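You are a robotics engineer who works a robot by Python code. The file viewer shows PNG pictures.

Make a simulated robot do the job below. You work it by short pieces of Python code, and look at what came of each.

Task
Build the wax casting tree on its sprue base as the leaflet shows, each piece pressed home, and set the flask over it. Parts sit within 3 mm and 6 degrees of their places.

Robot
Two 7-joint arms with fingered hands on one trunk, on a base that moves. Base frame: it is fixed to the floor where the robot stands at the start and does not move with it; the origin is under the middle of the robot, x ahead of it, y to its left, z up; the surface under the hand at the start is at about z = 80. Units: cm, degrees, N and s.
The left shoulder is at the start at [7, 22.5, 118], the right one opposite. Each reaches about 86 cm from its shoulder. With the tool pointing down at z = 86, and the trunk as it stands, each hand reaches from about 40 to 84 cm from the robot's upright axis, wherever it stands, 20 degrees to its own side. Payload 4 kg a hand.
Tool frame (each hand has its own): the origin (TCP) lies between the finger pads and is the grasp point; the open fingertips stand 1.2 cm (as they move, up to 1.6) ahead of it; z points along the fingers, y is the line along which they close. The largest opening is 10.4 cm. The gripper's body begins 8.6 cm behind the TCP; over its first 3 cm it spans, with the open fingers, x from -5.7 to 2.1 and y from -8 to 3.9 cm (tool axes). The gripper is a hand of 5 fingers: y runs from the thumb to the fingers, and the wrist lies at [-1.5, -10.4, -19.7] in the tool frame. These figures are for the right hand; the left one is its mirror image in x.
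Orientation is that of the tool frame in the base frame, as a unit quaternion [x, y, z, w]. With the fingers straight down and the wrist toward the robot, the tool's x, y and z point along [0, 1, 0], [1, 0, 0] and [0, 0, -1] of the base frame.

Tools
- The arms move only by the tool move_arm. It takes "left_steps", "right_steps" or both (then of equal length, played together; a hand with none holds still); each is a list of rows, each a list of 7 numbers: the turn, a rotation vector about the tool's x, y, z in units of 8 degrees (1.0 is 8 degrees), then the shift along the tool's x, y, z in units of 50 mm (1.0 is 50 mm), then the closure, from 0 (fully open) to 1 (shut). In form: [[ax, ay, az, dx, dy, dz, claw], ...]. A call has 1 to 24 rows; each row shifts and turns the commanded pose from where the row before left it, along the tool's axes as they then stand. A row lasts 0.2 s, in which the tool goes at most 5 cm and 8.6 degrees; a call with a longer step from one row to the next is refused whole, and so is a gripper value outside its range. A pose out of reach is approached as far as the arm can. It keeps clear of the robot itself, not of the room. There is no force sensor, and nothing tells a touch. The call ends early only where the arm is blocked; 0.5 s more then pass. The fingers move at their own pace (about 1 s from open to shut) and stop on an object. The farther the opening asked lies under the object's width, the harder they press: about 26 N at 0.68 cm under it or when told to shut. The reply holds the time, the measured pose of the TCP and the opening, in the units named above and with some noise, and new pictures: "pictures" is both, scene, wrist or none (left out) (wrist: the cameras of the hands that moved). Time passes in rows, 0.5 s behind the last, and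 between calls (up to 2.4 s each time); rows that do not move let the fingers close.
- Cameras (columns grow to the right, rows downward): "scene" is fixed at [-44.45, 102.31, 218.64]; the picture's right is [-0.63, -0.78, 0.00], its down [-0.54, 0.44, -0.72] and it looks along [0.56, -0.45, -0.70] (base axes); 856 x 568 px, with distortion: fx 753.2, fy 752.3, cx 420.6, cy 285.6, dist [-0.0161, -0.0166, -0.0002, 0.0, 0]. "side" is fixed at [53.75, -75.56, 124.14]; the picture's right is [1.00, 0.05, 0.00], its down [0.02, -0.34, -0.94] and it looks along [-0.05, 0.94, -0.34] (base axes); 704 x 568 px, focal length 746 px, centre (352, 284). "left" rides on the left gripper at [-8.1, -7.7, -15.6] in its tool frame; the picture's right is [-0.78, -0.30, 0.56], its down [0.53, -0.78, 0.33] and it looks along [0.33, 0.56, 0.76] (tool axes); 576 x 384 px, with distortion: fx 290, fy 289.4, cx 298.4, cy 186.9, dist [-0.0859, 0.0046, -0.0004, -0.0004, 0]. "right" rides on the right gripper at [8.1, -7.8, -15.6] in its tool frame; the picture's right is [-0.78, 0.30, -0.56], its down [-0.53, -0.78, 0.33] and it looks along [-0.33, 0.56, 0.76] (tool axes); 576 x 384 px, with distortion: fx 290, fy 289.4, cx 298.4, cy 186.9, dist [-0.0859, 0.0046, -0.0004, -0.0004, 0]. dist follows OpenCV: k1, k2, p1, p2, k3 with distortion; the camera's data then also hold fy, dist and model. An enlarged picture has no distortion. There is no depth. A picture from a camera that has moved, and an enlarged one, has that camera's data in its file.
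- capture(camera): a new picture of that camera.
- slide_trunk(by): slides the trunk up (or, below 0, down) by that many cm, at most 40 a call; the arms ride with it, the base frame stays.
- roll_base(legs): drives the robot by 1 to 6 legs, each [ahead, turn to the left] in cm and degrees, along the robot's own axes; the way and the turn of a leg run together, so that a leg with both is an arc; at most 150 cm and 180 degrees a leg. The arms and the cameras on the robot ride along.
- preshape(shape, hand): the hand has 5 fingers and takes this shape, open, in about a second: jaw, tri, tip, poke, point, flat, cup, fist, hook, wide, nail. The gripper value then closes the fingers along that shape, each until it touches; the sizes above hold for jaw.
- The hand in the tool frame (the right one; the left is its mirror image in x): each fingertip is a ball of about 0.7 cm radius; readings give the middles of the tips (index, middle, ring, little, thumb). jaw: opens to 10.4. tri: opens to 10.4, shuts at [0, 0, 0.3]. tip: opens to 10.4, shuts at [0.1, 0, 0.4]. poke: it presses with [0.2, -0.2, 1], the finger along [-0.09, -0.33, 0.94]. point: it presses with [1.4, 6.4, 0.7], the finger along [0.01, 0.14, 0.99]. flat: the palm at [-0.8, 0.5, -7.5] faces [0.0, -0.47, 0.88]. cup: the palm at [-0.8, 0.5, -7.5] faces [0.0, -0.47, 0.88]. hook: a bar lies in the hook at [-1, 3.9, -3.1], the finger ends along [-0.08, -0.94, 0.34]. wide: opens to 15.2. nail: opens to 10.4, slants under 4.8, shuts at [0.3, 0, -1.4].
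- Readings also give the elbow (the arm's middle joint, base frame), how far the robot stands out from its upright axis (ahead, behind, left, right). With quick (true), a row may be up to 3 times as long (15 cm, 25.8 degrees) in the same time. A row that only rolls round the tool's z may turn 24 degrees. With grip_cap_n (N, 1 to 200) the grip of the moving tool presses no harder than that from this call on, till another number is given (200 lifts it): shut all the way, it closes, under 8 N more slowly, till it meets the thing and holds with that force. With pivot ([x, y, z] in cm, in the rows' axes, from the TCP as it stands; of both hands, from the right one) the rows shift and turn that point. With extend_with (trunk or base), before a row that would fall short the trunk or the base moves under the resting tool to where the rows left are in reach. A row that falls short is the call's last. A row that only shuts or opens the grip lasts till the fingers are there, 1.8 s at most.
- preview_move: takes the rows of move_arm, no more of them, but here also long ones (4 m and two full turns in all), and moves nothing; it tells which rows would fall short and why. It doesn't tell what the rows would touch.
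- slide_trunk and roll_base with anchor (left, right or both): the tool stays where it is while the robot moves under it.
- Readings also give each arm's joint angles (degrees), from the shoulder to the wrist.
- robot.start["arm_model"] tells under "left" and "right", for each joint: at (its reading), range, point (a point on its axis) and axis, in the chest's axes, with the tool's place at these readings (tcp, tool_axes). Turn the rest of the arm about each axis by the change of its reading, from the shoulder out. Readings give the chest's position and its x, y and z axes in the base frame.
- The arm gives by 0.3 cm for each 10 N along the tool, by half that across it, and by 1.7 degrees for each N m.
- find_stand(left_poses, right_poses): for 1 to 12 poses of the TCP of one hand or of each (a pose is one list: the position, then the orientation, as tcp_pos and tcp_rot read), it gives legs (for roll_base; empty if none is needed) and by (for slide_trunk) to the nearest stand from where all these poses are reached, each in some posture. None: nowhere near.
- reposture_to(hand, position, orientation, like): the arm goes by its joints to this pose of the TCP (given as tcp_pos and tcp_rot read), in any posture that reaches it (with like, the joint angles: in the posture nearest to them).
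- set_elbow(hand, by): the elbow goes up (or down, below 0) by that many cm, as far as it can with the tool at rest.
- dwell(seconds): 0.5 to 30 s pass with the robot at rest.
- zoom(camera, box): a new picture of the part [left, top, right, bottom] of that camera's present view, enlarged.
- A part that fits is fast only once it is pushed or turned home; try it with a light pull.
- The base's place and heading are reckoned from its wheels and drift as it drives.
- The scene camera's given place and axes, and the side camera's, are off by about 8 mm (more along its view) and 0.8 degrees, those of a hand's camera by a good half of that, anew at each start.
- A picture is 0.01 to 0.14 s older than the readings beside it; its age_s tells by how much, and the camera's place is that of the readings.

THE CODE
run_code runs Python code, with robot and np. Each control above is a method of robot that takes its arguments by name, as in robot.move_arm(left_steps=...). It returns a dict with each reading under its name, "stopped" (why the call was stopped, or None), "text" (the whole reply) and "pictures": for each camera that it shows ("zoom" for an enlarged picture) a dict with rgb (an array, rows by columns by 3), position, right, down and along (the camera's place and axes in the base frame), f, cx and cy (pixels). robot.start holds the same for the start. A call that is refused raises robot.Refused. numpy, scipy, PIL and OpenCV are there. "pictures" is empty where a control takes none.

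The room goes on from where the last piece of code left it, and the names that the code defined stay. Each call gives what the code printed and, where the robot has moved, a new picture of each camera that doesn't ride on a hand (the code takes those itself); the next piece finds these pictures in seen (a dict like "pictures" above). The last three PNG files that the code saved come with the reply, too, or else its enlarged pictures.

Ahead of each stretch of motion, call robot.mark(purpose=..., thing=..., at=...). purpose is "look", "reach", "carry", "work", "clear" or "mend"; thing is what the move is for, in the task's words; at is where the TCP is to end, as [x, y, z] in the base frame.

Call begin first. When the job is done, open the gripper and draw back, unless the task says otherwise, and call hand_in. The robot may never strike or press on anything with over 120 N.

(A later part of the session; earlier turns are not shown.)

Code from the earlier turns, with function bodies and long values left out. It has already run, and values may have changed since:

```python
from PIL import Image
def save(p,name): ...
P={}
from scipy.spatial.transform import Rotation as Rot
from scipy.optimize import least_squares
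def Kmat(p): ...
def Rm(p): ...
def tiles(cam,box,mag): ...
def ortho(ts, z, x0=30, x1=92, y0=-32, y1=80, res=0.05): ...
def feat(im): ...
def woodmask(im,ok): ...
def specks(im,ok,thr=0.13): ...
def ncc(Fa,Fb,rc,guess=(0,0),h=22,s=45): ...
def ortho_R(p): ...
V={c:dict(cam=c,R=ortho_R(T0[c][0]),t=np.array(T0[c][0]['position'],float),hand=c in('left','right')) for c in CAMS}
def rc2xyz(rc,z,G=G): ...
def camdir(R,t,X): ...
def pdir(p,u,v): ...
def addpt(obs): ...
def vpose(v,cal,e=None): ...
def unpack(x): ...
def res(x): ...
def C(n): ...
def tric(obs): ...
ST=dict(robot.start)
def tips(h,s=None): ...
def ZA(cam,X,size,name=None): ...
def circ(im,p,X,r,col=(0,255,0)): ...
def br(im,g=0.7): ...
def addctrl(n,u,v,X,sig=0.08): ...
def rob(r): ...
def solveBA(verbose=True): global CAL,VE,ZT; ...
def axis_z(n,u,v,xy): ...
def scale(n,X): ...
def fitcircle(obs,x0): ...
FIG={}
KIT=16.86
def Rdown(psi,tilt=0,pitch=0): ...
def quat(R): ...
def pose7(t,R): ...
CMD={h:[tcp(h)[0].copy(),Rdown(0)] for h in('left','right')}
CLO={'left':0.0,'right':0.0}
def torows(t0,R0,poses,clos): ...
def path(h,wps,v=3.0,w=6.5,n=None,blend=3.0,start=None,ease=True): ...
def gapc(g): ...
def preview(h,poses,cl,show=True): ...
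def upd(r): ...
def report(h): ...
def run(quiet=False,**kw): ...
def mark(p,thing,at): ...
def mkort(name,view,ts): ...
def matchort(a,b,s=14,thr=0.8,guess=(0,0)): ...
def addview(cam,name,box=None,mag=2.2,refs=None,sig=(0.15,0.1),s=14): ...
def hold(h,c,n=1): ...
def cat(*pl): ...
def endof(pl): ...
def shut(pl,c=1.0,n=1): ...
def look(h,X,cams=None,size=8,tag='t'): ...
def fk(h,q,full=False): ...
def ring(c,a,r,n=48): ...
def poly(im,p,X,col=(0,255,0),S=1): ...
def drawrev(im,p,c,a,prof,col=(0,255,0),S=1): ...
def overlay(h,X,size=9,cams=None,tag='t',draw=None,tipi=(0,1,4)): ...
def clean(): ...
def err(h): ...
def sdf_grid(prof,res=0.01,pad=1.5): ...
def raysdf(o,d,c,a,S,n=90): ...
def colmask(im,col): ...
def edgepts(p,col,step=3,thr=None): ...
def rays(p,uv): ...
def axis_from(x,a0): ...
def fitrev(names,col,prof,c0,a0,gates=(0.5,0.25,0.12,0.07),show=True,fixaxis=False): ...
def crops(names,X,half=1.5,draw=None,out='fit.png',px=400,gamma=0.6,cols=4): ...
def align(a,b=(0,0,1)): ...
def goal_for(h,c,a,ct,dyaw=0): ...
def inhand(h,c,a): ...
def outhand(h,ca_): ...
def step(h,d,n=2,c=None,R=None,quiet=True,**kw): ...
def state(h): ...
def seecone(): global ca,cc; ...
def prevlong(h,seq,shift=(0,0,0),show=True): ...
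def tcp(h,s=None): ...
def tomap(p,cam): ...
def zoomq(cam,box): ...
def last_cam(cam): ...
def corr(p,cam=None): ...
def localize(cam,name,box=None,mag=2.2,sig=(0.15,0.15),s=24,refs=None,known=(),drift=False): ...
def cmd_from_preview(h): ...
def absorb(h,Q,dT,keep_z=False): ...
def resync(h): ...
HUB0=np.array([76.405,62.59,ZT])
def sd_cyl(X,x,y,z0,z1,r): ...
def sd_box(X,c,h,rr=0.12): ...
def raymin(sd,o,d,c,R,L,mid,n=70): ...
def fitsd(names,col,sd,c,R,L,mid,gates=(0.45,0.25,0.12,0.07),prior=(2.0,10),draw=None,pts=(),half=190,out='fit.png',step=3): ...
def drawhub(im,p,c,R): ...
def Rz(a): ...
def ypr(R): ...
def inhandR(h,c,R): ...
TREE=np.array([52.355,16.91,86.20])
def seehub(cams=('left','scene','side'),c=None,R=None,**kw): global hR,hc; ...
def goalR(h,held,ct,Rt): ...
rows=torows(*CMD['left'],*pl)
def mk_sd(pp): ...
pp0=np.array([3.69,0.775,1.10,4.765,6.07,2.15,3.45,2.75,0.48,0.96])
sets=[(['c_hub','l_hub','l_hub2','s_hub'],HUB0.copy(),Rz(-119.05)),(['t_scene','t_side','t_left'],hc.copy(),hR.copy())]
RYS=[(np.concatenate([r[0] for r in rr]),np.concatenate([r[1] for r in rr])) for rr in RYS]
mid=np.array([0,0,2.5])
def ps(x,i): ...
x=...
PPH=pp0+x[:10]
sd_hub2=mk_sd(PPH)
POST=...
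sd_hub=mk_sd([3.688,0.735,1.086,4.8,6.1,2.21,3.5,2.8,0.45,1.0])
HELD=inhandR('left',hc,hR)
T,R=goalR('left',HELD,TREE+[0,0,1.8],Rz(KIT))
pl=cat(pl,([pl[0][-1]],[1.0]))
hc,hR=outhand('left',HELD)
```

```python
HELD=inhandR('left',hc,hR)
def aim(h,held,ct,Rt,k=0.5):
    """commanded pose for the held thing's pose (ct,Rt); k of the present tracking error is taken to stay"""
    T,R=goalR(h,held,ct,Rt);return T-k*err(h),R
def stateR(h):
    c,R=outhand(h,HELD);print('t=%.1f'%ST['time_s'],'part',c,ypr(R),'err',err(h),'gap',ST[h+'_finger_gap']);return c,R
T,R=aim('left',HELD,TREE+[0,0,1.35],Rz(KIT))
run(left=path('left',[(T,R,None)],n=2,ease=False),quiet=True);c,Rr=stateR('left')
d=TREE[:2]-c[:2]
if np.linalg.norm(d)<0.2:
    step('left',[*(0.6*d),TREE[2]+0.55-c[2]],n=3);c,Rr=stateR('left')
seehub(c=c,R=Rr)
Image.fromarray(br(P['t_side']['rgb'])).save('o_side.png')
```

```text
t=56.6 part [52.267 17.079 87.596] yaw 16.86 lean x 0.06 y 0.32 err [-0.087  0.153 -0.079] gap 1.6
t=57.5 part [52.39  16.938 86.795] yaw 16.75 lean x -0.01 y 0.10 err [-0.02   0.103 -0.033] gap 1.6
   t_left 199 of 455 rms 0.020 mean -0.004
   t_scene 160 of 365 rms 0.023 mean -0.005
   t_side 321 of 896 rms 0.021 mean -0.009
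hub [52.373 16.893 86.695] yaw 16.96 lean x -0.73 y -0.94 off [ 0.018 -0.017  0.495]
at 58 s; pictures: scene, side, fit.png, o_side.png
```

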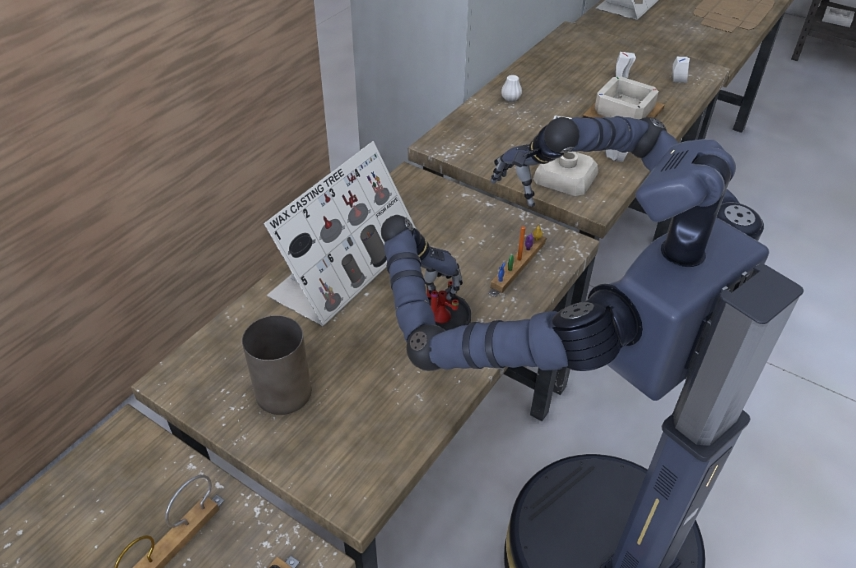

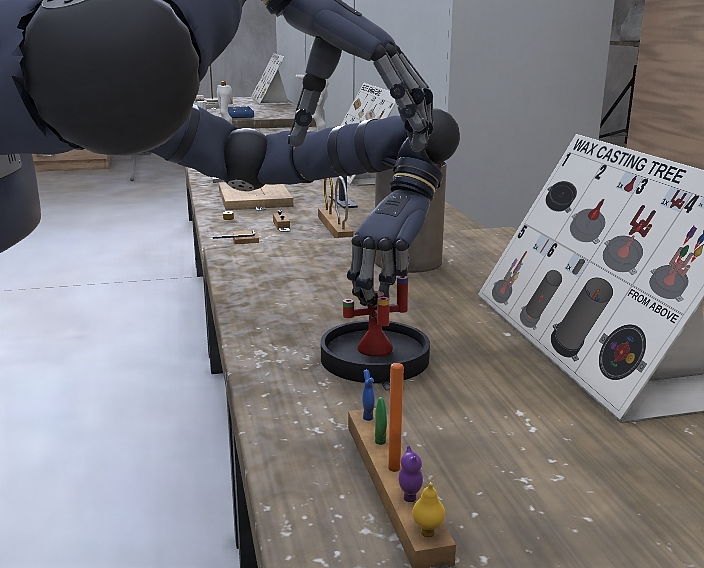

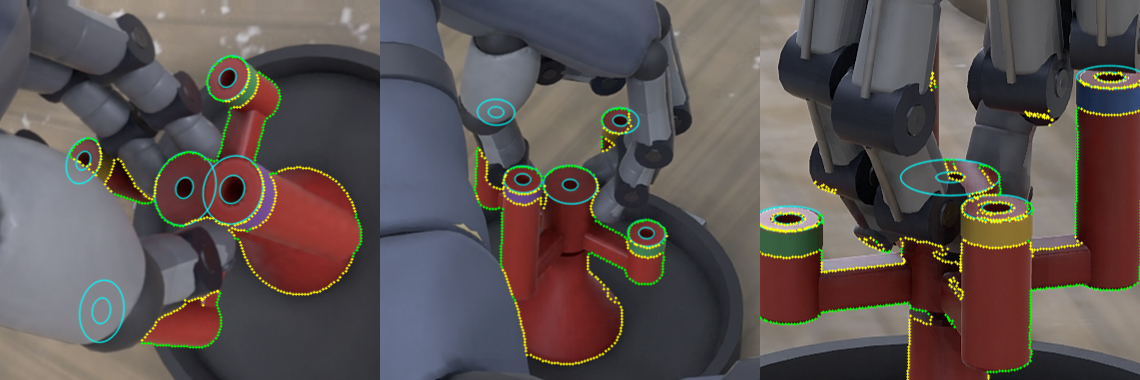

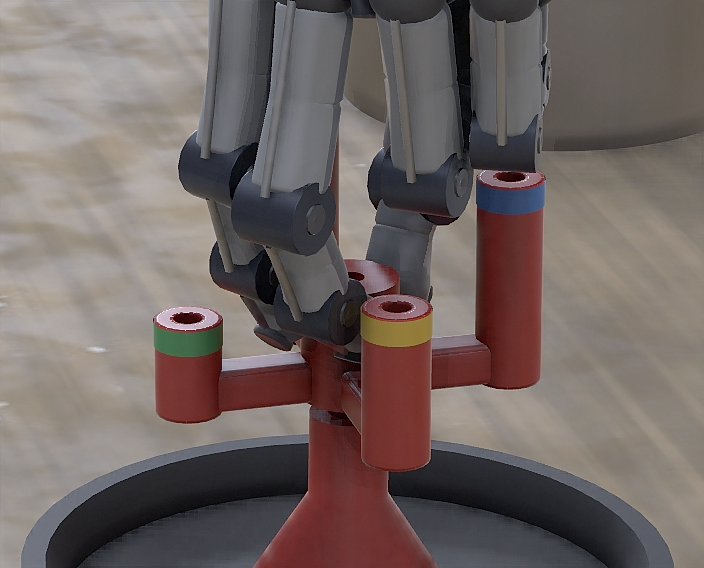

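```python
HELD=inhandR('left',hc,hR)
mark('work','wax branch hub',tcp('left')[0]-[0,0,0.5])
step('left',[0,0,-1.1],n=6,grip_cap_n=14);c,Rr=stateR('left')
seehub(c=c,R=Rr)
Image.fromarray(br(P['t_side']['rgb'])).save('o_side.png')
```

```text
t=59.0 part [52.382 16.8   86.234] yaw 16.96 lean x -0.95 y -0.87 err [-0.02   0.013  0.607] gap 1.6
   t_left 192 of 496 rms 0.031 mean 0.011
   t_scene 90 of 369 rms 0.039 mean -0.002
   t_side 284 of 909 rms 0.023 mean -0.013
hub [52.382 16.81  86.028] yaw 17.10 lean x -0.21 y 1.35 off [ 0.027 -0.1   -0.172]
at 59 s; pictures: scene, side, fit.png, o_side.png
```

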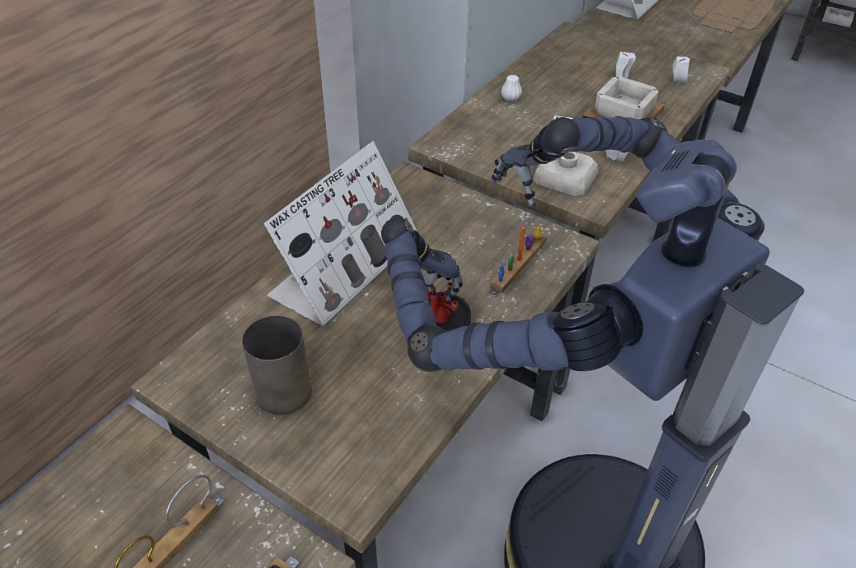

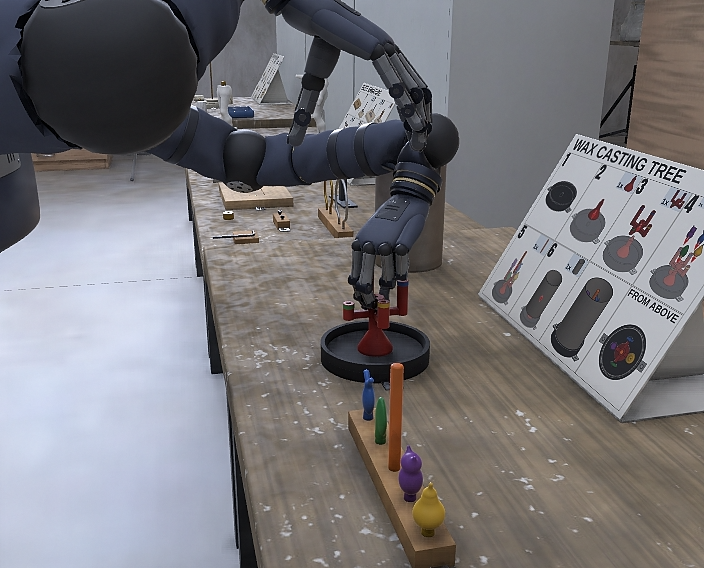

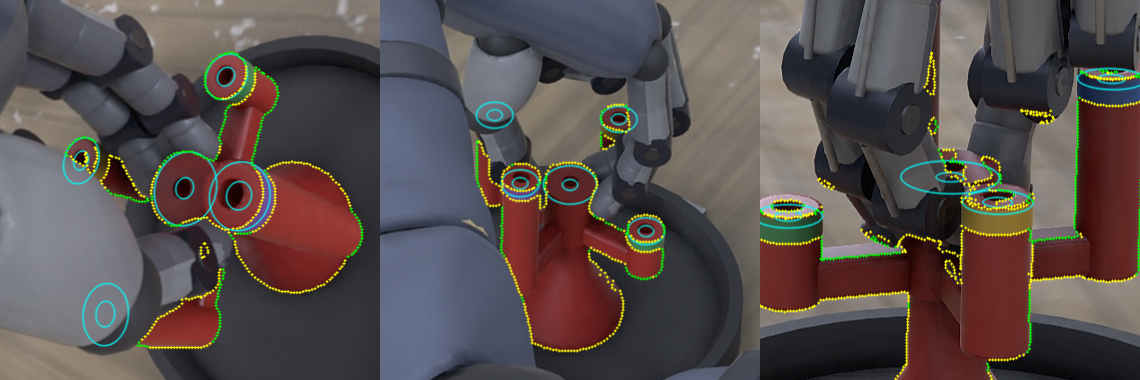

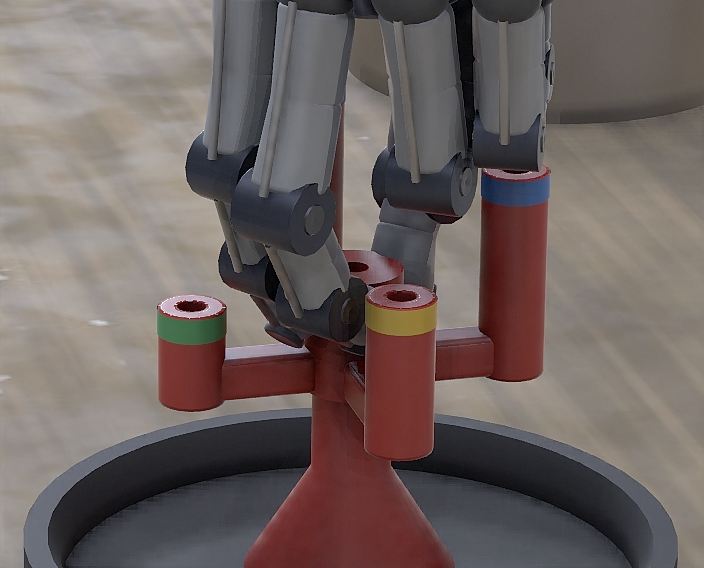

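```python
hc,hR=fitsd(['t_scene','t_side'],'red',sd_hub,TREE,Rz(17),5.5,[0,0,2.5],draw=drawhub,gates=(0.2,0.12,0.07),out='fit0.png');print(hc,ypr(hR),hc-TREE)
t0,R0=CMD['left']
step('left',[0,0,0.6],n=2)
step('left',[0,0,0.5],n=3,grip_cap_n=2);c,Rr=stateR('left')
seehub(cams=('scene','side'),gates=(0.45,0.2,0.12,0.07))
Image.fromarray(br(P['t_side']['rgb'])).save('o_side.png')
```

```text
t_scene 151 of 369 rms 0.017 mean -0.003
   t_side 301 of 909 rms 0.022 mean -0.011
[52.368 16.905 86.273] yaw 17.01 lean x -0.06 y -0.18 [ 0.013 -0.005  0.073]
t=60.6 part [52.268 16.844 86.495] yaw 17.07 lean x -0.62 y -0.97 err [-0.12   0.054 -0.233] gap 1.49
   t_scene 155 of 365 rms 0.020 mean -0.003
   t_side 339 of 951 rms 0.022 mean -0.013
hub [52.366 16.915 86.273] yaw 17.06 lean x -0.15 y -0.18 off [0.011 0.005 0.073]
at 61 s; pictures: scene, side, fit0.png, fit.png, o_side.png
```

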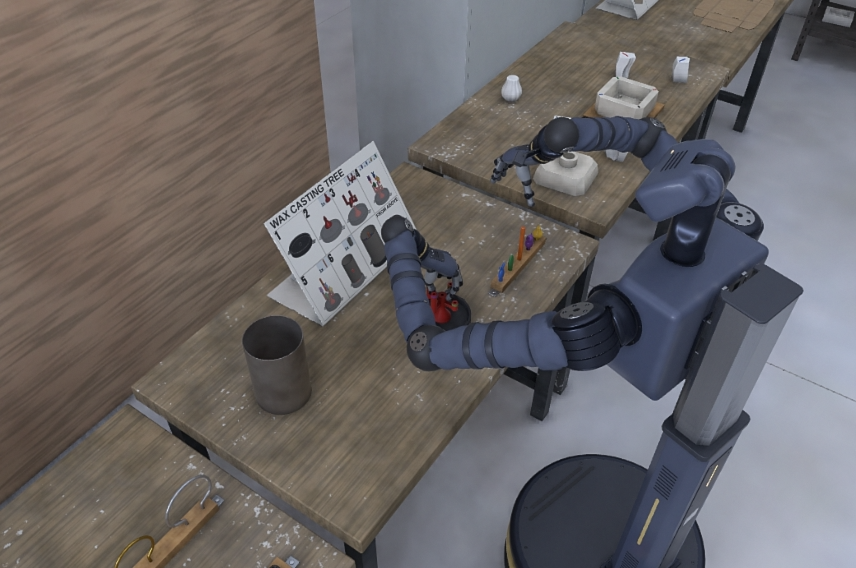

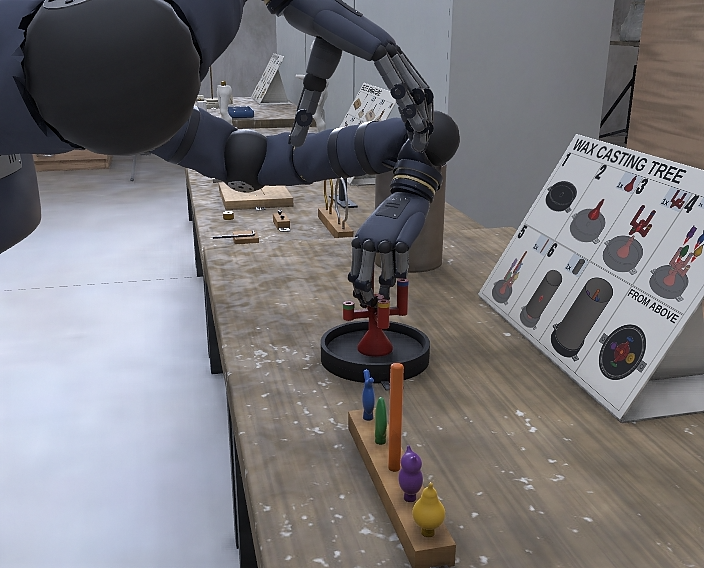

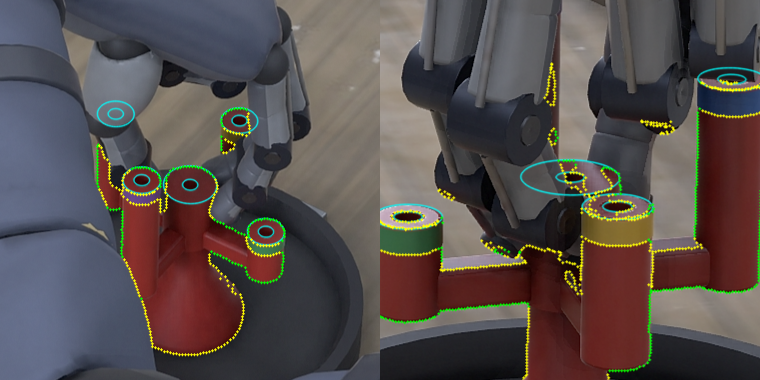

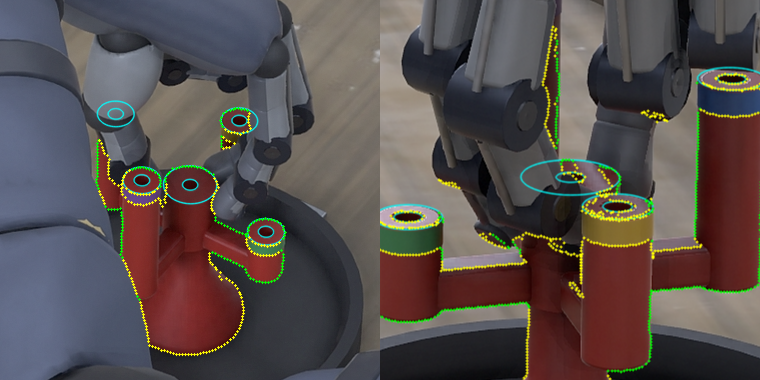

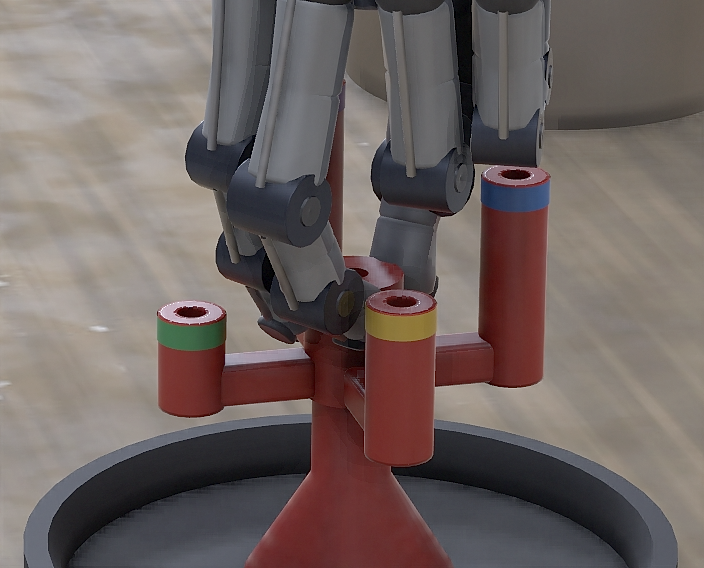

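```python
HUBC,HUBR=hc.copy(),Rz(17.03)
HOLE={k:HUBC+HUBR@[x,y,h] for k,(x,y,h,r) in POST.items()};print(HOLE)
for nm,o in dict(fish=[('s_rack1',245.5,331),('c_rack',321,411)],leaf=[('s_rack1',319,471),('c_rack',380.5,343)],rod=[('s_rack2',258.5,201),('c_rack',439.5,278)],owl=[('s_rack2',336.5,352),('c_rack',495.5,214)],pear=[('s_rack2',426.5,524),('c_rack',549,151)]).items():
    FIG[nm],e=tric(o);print(nm,FIG[nm])
DEST=dict(leaf='green',pear='yellow',fish='blue',owl='purple',rod='centre')
GH=dict(leaf=3.0,pear=2.5,fish=2.8,owl=3.4,rod=10.3);TL=dict(leaf=-22,pear=0,fish=0,owl=0,rod=0)
seq=[]
for nm in DEST:
    R=Rdown(KIT,TL[nm]);a=FIG[nm]+[0,0,GH[nm]];b=HOLE[DEST[nm]]+[0,0,GH[nm]]
    seq+=[(a,R),(a+[0,0,13],R),(b,R),(b+[0,0,6],R)]
prevlong('right',seq[:12]);prevlong('right',seq[12:])
prevlong('left',[(tcp('left')[0]+[0,0,7],CMD['left'][1]),([50,37,97],Rdown(-75))])
```

```text
{'centre': array([52.366, 16.915, 89.073]), 'blue': array([55.894, 17.996, 91.073]), 'purple': array([51.285, 20.443, 92.373]), 'green': array([48.838, 15.835, 88.473]), 'yellow': array([53.447, 13.387, 89.773])}
fish [52.094 -3.03  82.231]
leaf [53.535 -7.802 82.253]
rod [ 54.956 -12.597  82.244]
owl [ 56.388 -17.364  82.256]
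pear [ 57.85  -22.121  82.284]
    right hand would fall short: row 12 (row 12: the arm would meet the other arm; short by 5.0 cm and 0.0 degrees; the last pose is in reach with the trunk moved by -10.0 cm; with extend_with the robot looks for a place from which the rows are in reach)
    right hand would fall short: row 4, 8 (row 4: the arm would meet the other arm; short by 5.2 cm and 0.0 degrees; the last pose is in reach with the trunk moved by -5.0 cm; with extend_with the robot looks for a place from which the rows are in reach)
    every row is in reach
at 61 s; pictures: scene, side
```

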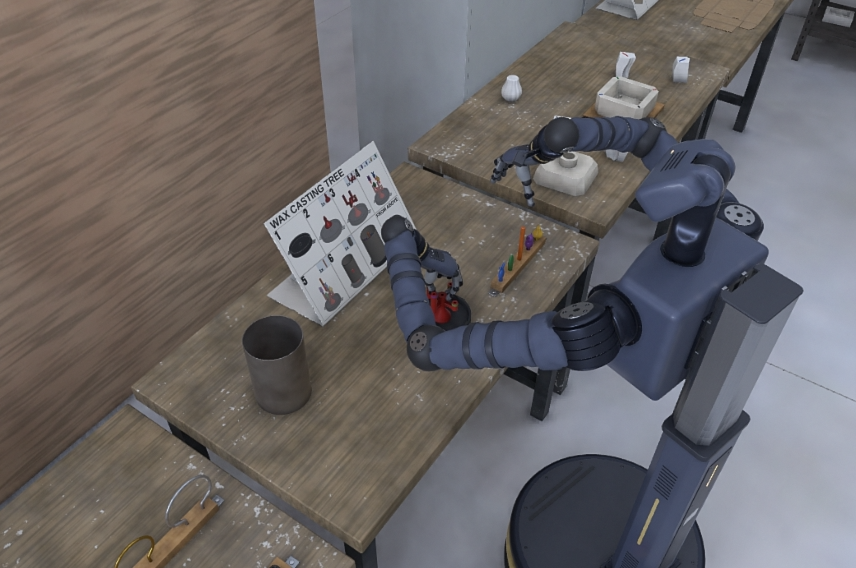

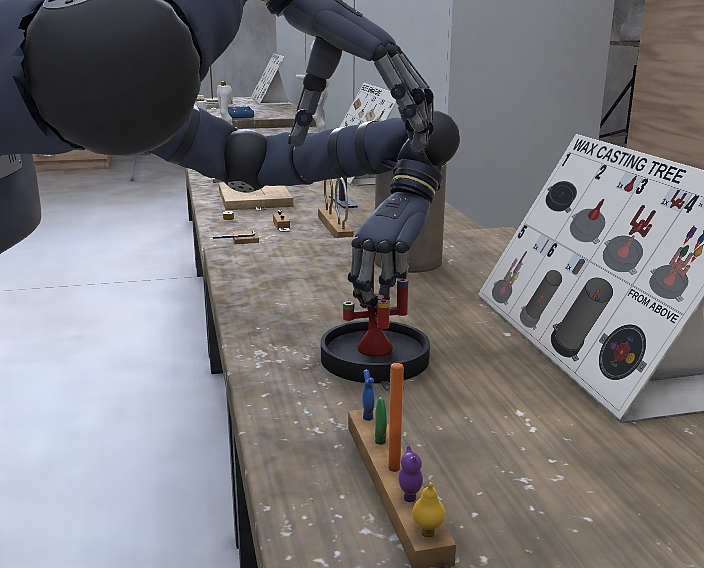

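```python
Rl=Rdown(KIT,-22)
mark('reach','green leaf wax pattern',FIG['leaf']+[0,0,3])
r=robot.preshape(shape='tri',hand='right');upd(r);CLO['right']=0.0
t0,R0=CMD['left']
pl0=([(t0.copy(),R0)]*2,[gapc(3.0)]*2)
plL=cat(pl0,path('left',[(t0+[0,0,7.0],R0,None),([50,38,98.5],Rdown(-75),None)],v=2.6,start=endof(pl0),n=15,blend=2))
plR=path('right',[(FIG['leaf']+[-0.5,1.0,18],Rl,gapc(3.5)),(FIG['leaf']+[0,0,7.0],Rl,gapc(2.6))],n=16,blend=3)
plR=cat(plR,([plR[0][-1]],[plR[1][-1]]))
a={h+'_steps':torows(*CMD[h],*p) for h,p in(('left',plL),('right',plR))}
r=robot.preview_move(**a);print(r['text'])
if 'every row is in reach' in r['text']:
    r=run(left=plL,right=plR,grip_cap_n=6)
    p=robot.capture(camera='left')['pictures']['left'];save(p,'o0.png')
    p=robot.capture(camera='right')['pictures']['right'];save(p,'o1.png')
```

```text
every row is in reach
left fingertips at the last pose, as now bent (base frame): [[49.5, 36.4, 98.1], [51.1, 36.9, 98.1], [52.2, 39.3, 104.5], [53.3, 39.7, 105.1], [49.5, 39.6, 98.2]]
right fingertips at the last pose, as now bent (base frame): [[58.9, -5.4, 88.7], [59.5, -6.9, 89.2], [53.0, -8.3, 95.0], [53.0, -9.2, 95.7], [47.9, -9.5, 89.1]]
left t=65.4 tcp [50.194 38.026 98.53 ] err [0.194 0.026 0.03 ] rot err [-0.227 -0.03  -0.229] gap 2.77 stopped None
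   joints [51.3, 64.6, -34.8, 85.8, 105.6, -89.6, -59.9] elbow [19.29, 51.57, 109.73] chest [-0.1, -0.11, 117.85]
   tips [[-0.8, 2.22, 0.41], [0.89, 2.24, 0.37], [2.51, -0.7, -5.66], [3.59, -0.83, -6.29], [-0.01, -2.3, 0.33]]
right t=65.4 tcp [53.343 -7.824 89.44 ] err [-0.192 -0.022  0.187] rot err [ 0.004 -0.092 -0.034] gap 2.57 stopped None
   joints [83.8, 26.6, -100.5, 110.1, -142.3, 85.5, -113.1] elbow [37.75, -35.24, 114.46] chest [-0.1, -0.11, 117.85]
   tips [[1.0, 1.97, 0.48], [-0.94, 1.96, 0.41], [-2.49, -0.63, -5.52], [-3.67, -0.78, -6.23], [-0.05, -2.1, 0.23]]
at 65 s; pictures: scene, side, o0.png, o1.png
```

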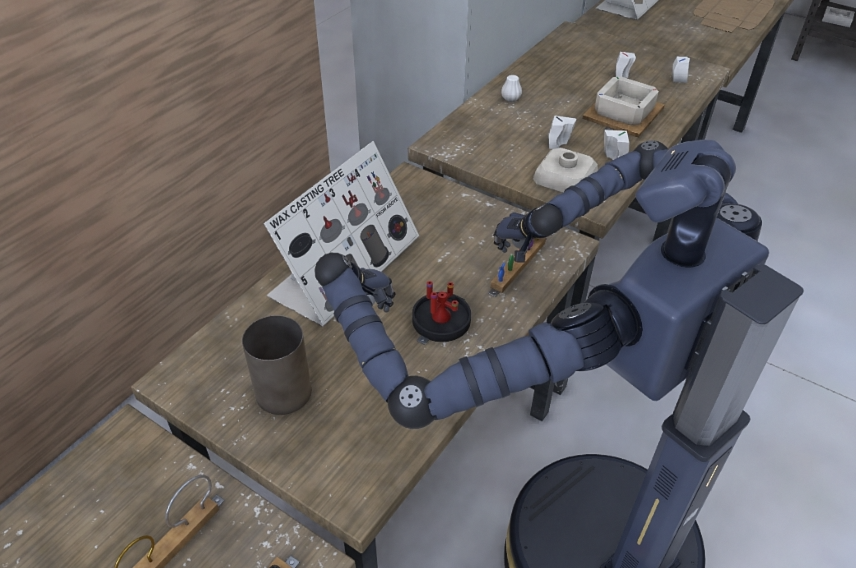

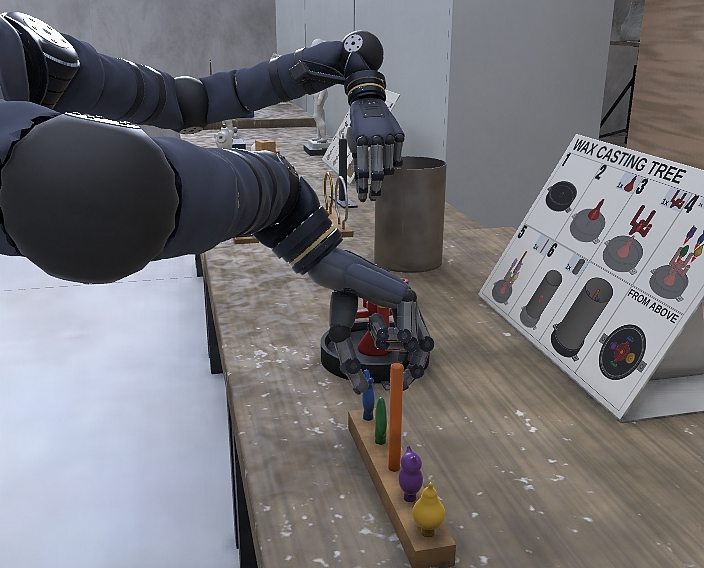

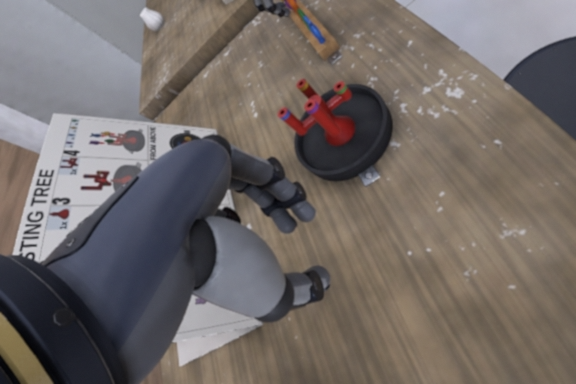

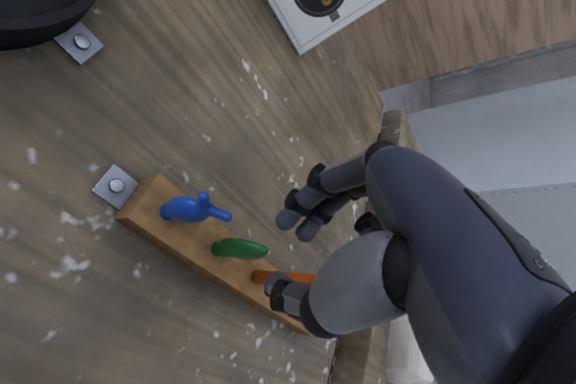

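```python
MAPREF=['scene1','right','left','L4','scene']
addview('right','R1',box=[0,0,376,384],sig=(0.1,0.07),s=24,refs=MAPREF)
addview('left','L6',box=[200,0,576,384],sig=(0.1,0.07),s=24,refs=MAPREF+['R1'])
V['right']['sig']=V['left']['sig']=(0.1,0.06)
solveBA()
for cam in ('left','scene'):ZA(cam,HUBC+[0,0,2.5],11,'h_'+cam)
HUBC,hR=fitsd(['h_left','h_scene'],'red',sd_hub,HUBC,HUBR,5.5,[0,0,2.5],draw=drawhub,gates=(0.2,0.12,0.07));print(HUBC,ypr(hR))
for nm,o in dict(fish=[('s_rack1',245.5,331),('c_rack',321,411)],leaf=[('s_rack1',319,471),('c_rack',380.5,343)],rod=[('s_rack2',258.5,201),('c_rack',439.5,278)],owl=[('s_rack2',336.5,352),('c_rack',495.5,214)],pear=[('s_rack2',426.5,524),('c_rack',549,151)]).items():
    FIG[nm],e=tric(o);print(nm,FIG[nm])
overlay('right',FIG['leaf']+[0,0,4],size=11,cams=('side','right'),draw=lambda im,p:[drawrev(im,p,FIG[k],[0,0,1],[(0,0.57)]) for k in FIG])
```

```text
R1 scene1 42 [-0.155  0.185]
   R1 right 37 [-0.257  0.166]
   R1 left 13 [-0.264  0.137]
   R1 L4 39 [-0.014  0.158]
   R1 scene 28 [-0.12  0.25]
   L6 scene1 90 [0.009 0.28 ]
   L6 right 65 [-0.013  0.296]
   L6 left 38 [0.022 0.215]
   L6 L4 77 [0.147 0.252]
   L6 scene 78 [0.017 0.285]
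   L6 R1 30 [0.218 0.113]
scene [-0.143 -0.195 -0.401] [ 0.436  0.146 -1.022]
side [ 0.153  0.023 -0.267] [0.204 0.181 0.168]
left [ 0.171  0.025 -0.179] [-0.256 -0.225  0.127]
right [-0.232  0.707  0.14 ] [ 0.136 -0.667  0.792]
 view left [-0.007  0.003  0.001] [ 0.016 -0.024  0.022]
 view right [ 0.015 -0.027 -0.046] [ 0.062  0.046 -0.067]
 view L1 [-0.071  0.085 -0.015] [ 0.057 -0.006 -0.066]
 view L2 [-0.037 -0.02   0.049] [-0.012  0.027 -0.036]
 view L3 [-0.02  -0.061  0.049] [-0.069  0.004 -0.012]
 view L4 [ 0.008 -0.006  0.016] [0.084 0.033 0.02 ]
 view L5 [-0.095  0.035 -0.056] [-0.064 -0.044 -0.023]
 view R1 [-0.08  -0.036 -0.013] [-0.029 -0.04   0.095]
 view L6 [-0.105 -0.049 -0.01 ] [-0.037 -0.02   0.022]
ZT 80.04496054320161 +- 0.039702536086044314 pair med [0.223 0.178 0.144 0.162 0.124 0.199 0.228 0.32  0.265 0.294 0.208 0.381 0.273 0.151 0.322 0.138 0.295 0.215 0.256 0.244 0.28  0.282 0.319 0.223
 0.571 0.354 0.161 0.173 0.226 0.346 0.399 0.313 0.323 0.154 0.216 0.117 0.098 0.244 0.248 0.151 0.246 0.341 0.275 0.254 0.237 0.21  0.282 0.26 ]
ctrl [0.024 0.035 0.04  0.115 0.14  0.145 0.126 0.055 0.075 0.203 0.034 0.093]
   h_left 298 of 517 rms 0.020 mean -0.001
   h_scene 257 of 426 rms 0.016 mean 0.003
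[52.388 16.884 86.212] yaw 16.94 lean x 0.06 y 0.15
fish [52.101 -3.049 82.21 ]
leaf [53.542 -7.824 82.232]
rod [ 54.963 -12.622  82.223]
owl [ 56.395 -17.392  82.236]
pear [ 57.857 -22.152  82.263]
at 65 s; pictures: fit.png, o_side.png, o_right.png
```

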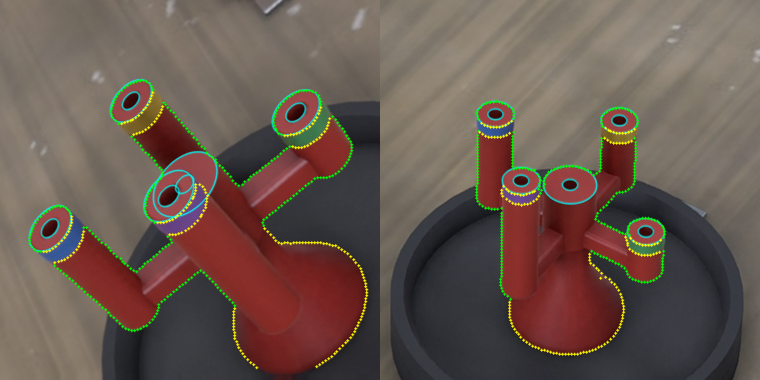

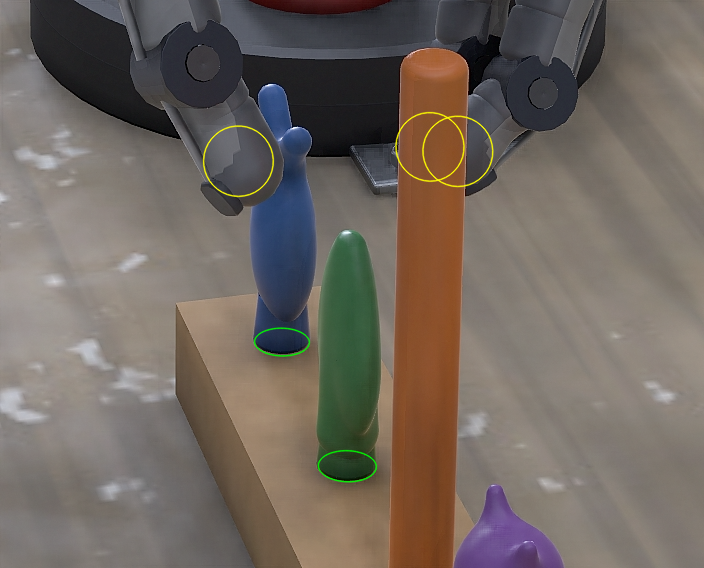

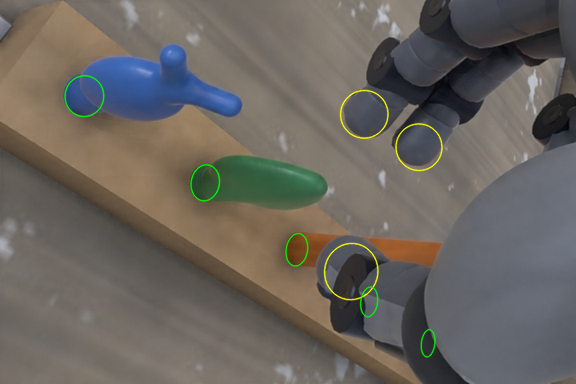

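```python
def sd_ell(X,c,r):
    p=X-c;r=np.array(r);k0=np.linalg.norm(p/r,axis=-1);k1=np.linalg.norm(p/r**2,axis=-1)+1e-9;return k0*(k0-1)/k1
def sd_cap(X,a,b,r):
    a=np.array(a,float);ba=np.array(b)-a;pa=X-a;h=np.clip(pa@ba/(ba@ba),0,1);return np.linalg.norm(pa-h[...,None]*ba,axis=-1)-r
def sd_collar(X,r0,r1,h=1.0):
    a=np.hypot(X[...,0],X[...,1])-(r0+(r1-r0)*np.clip(X[...,2]/h,0,1));b=np.abs(X[...,2]-h/2)-h/2
    return np.minimum(np.maximum(a,b),0)+np.hypot(np.maximum(a,0),np.maximum(b,0))
PEGL=[1.0,0.29]
def mkfig(nm,p,peg=False):
    def sd(X):
        d=[]
        if nm=='rod':d.append(sd_cyl(X,0,0,0.15,p[1]-0.15,p[0]-0.15)-0.15);d.append(sd_cyl(X,0,0,0,1,p[0]))
        else:
            d+=[sd_collar(X,p[0],p[1]),sd_ell(X,[0,0,p[2]],p[3:6])]
            if nm=='fish':d+=[sd_cap(X,[0,0,p[6]],[0,s*p[7],p[8]],p[9]) for s in(1,-1)]
            if nm in('owl','pear'):d.append(sd_ell(X,[0,0,p[6]],p[7:10]))
            if nm=='owl':d+=[sd_cap(X,[0,s*0.6,4.4],[0,s*0.85,4.9],0.17) for s in(1,-1)]
            if nm=='pear':d.append(sd_cap(X,[0,0,4.4],[0,-0.15,5.0],0.16))
        if peg:d.append(sd_cyl(X,0,0,-PEGL[0],0.1,PEGL[1]))
        return np.min(d,0)
    return sd
COL=dict(leaf='green',fish='blue',owl='purple',pear='yellow',rod='orange')
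SH=dict(leaf=[0.575,0.5,2.75,0.45,1.4,2.45],fish=[0.575,0.48,2.35,0.63,1.25,1.9,3.9,1.0,5.1,0.3],owl=[0.575,0.48,2.05,1.08,1.25,1.45,3.75,0.93,1.05,0.95],pear=[0.575,0.48,2.0,1.39,1.39,1.45,3.5,0.72,0.72,1.1],rod=[0.6,11.17])
for nm in FIG:
    for cam in ('side','scene','right','left'):
        ZA(cam,FIG[nm]+[0,0,5.5 if nm=='rod' else 2.6],13 if nm=='rod' else 7,'f_%s_%s'%(nm,cam))
P['s_rack']['cam']='side'
ims=[]
for nm in ('leaf','fish','owl','pear','rod'):
    names=['f_%s_side'%nm,'c_rack','r_rack','s_rack']+(['f_%s_right'%nm] if nm in('leaf','fish') else [])
    rr=[rays(P[n],edgepts(P[n],COL[nm],step=2)) for n in names];o=np.concatenate([r[0] for r in rr]);d=np.concatenate([r[1] for r in rr])
    p0=np.array(SH[nm],float);x=np.zeros(len(p0)+3);mid=np.array([0,0,5.5 if nm=='rod' else 2.5]);L=6.5 if nm=='rod' else 3.2
    for g in (0.35,0.2,0.1,0.06):
        ev=lambda x,k:raymin(mkfig(nm,p0+x[3:]),o[k],d[k],FIG[nm]+x[:3],Rz(KIT),L,mid)
        k=abs(ev(x,slice(None)))<g
        f=lambda x:np.concatenate([ev(x,k),x[:3]*0.6,x[3:]*0.1])
        s=least_squares(f,x,loss='cauchy',f_scale=g/3,jac=lambda x:np.stack([(f(x+e)-f(x-e))/(2*e.sum()) for e in np.eye(len(x))*0.005],1),max_nfev=6);x=s.x
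    SH[nm]=p0+x[3:];FIG[nm]=FIG[nm]+x[:3];print(nm,k.sum(),len(k),'shift',x[:3],SH[nm],'rms',ev(x,k).std())
fitsd(['f_leaf_side','f_leaf_scene','f_leaf_right','f_leaf_left'],'green',mkfig('leaf',SH['leaf']),FIG['leaf'],Rz(KIT),3.2,[0,0,2.5],gates=(0.15,0.07),out='fit0.png')
c,R=fitsd(['f_fish_side','f_fish_scene','f_fish_right','f_fish_left'],'blue',mkfig('fish',SH['fish']),FIG['fish'],Rz(KIT),3.2,[0,0,2.5],gates=(0.15,0.07));print(c,ypr(R))
```

```text
leaf 711 1934 shift [-0.     0.084 -0.039] [0.557 0.617 2.471 0.502 1.091 2.752] rms 0.042998423453428865
fish 898 1130 shift [-0.015  0.068 -0.004] [0.558 0.484 2.464 0.595 1.115 1.765 4.106 0.992 5.131 0.291] rms 0.03498433727049105
owl 695 834 shift [-0.001  0.038  0.003] [ 0.598 -0.447  2.163  1.078  1.203  1.333  3.808  0.923  1.11   0.908] rms 0.02453076371468006
pear 683 2000 shift [-0.022  0.002 -0.04 ] [0.577 0.54  2.049 1.372 1.397 1.325 3.221 0.718 0.737 1.4  ] rms 0.02958456136257952
rod 1140 1596 shift [-0.002  0.047 -0.008] [ 0.575 11.208] rms 0.02158940260332805
   f_leaf_side 179 of 401 rms 0.020 mean -0.001
   f_leaf_scene 68 of 210 rms 0.027 mean 0.006
   f_leaf_right 142 of 392 rms 0.030 mean -0.006
   f_leaf_left 65 of 237 rms 0.036 mean -0.003
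   f_fish_side 190 of 278 rms 0.022 mean -0.001
   f_fish_scene 83 of 91 rms 0.021 mean -0.003
   f_fish_right 186 of 220 rms 0.021 mean -0.008
   f_fish_left 112 of 123 rms 0.023 mean 0.008
[52.079 -2.961 82.201] yaw 16.71 lean x 0.15 y -0.33
at 65 s; pictures: fit0.png, fit.png
```

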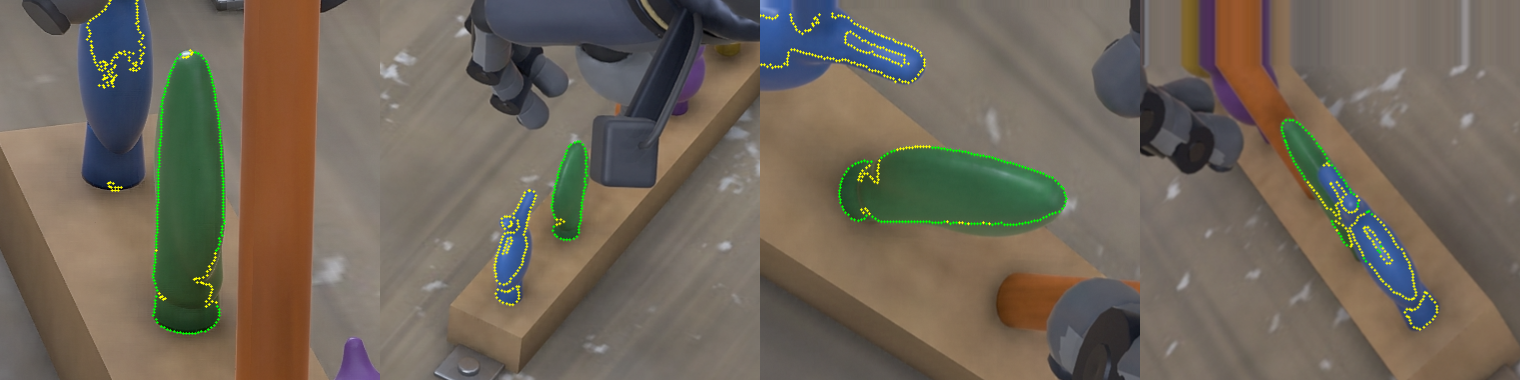

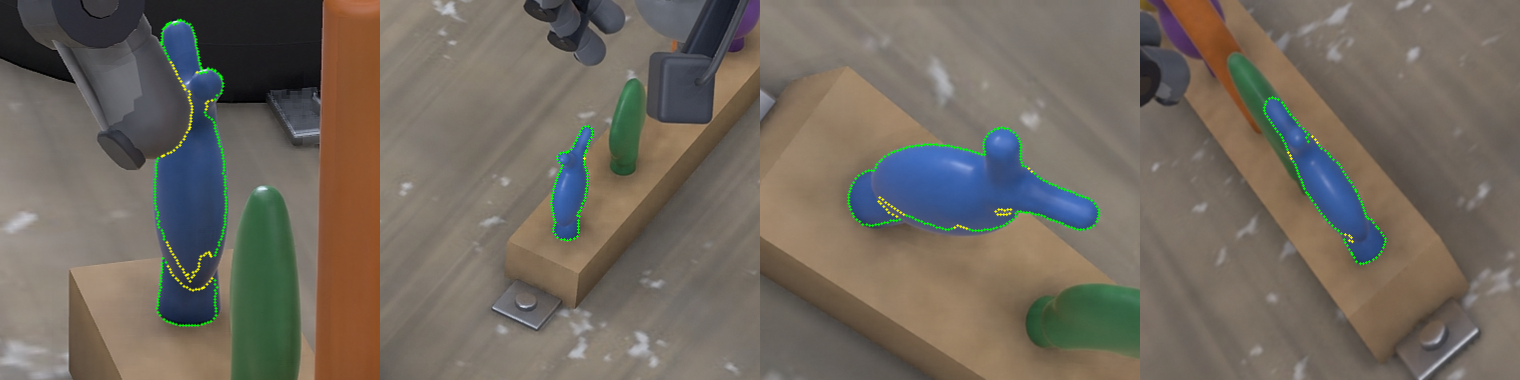

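```python
HOLE={k:HUBC+Rz(16.97)@[x,y,h] for k,(x,y,h,r) in POST.items()};print(HOLE)
def grasp(h,Tg,cap,v=1.2,tol=0.22,k=0.4):
    pl=path(h,[(Tg-k*err(h),None,None)],v=v)
    run(**{h:cat(pl,([pl[0][-1]],[pl[1][-1]]))},quiet=True)
    e=(tcp(h)[0]-Tg);print('miss',e,'tool',e@CMD[h][1])
    if np.abs(e).max()>tol:
        step(h,-0.7*e,n=2);e=(tcp(h)[0]-Tg);print('miss',e)
    if np.abs(e).max()<=tol:
        run(**{h:hold(h,1.0)},grip_cap_n=cap);return True
    return False
Tg=FIG['leaf']+[0,0,2.3]-0.38*Rl[:,2]
ok=grasp('right',Tg,5)
overlay('right',FIG['leaf']+[0,0,3],size=9,cams=('side','right','scene'),tipi=None)
```

```text
{'centre': array([52.388, 16.884, 89.012]), 'blue': array([55.917, 17.961, 91.012]), 'purple': array([51.311, 20.414, 92.312]), 'green': array([48.858, 15.807, 88.412]), 'yellow': array([53.465, 13.355, 89.712])}
miss [ 0.013 -0.151 -0.035] tool [-0.124 -0.031  0.088]
right t=68.1 tcp [53.514 -7.705 84.82 ] err [-0.064 -0.11   0.05 ] rot err [ 0.004 -0.092 -0.034] gap 0.52 stopped None
   joints [79.6, 25.3, -103.7, 106.8, -147.3, 82.3, -110.9] elbow [37.42, -34.51, 111.91] chest [-0.1, -0.12, 117.85]
   tips [[0.92, 0.77, 0.4], [-0.8, 0.92, 0.41], [-2.55, -0.73, -5.69], [-3.63, -0.79, -6.41], [-0.03, -1.32, 0.24]]
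at 68 s; pictures: scene, side, o_side.png, o_right.png, o_scene.png
```

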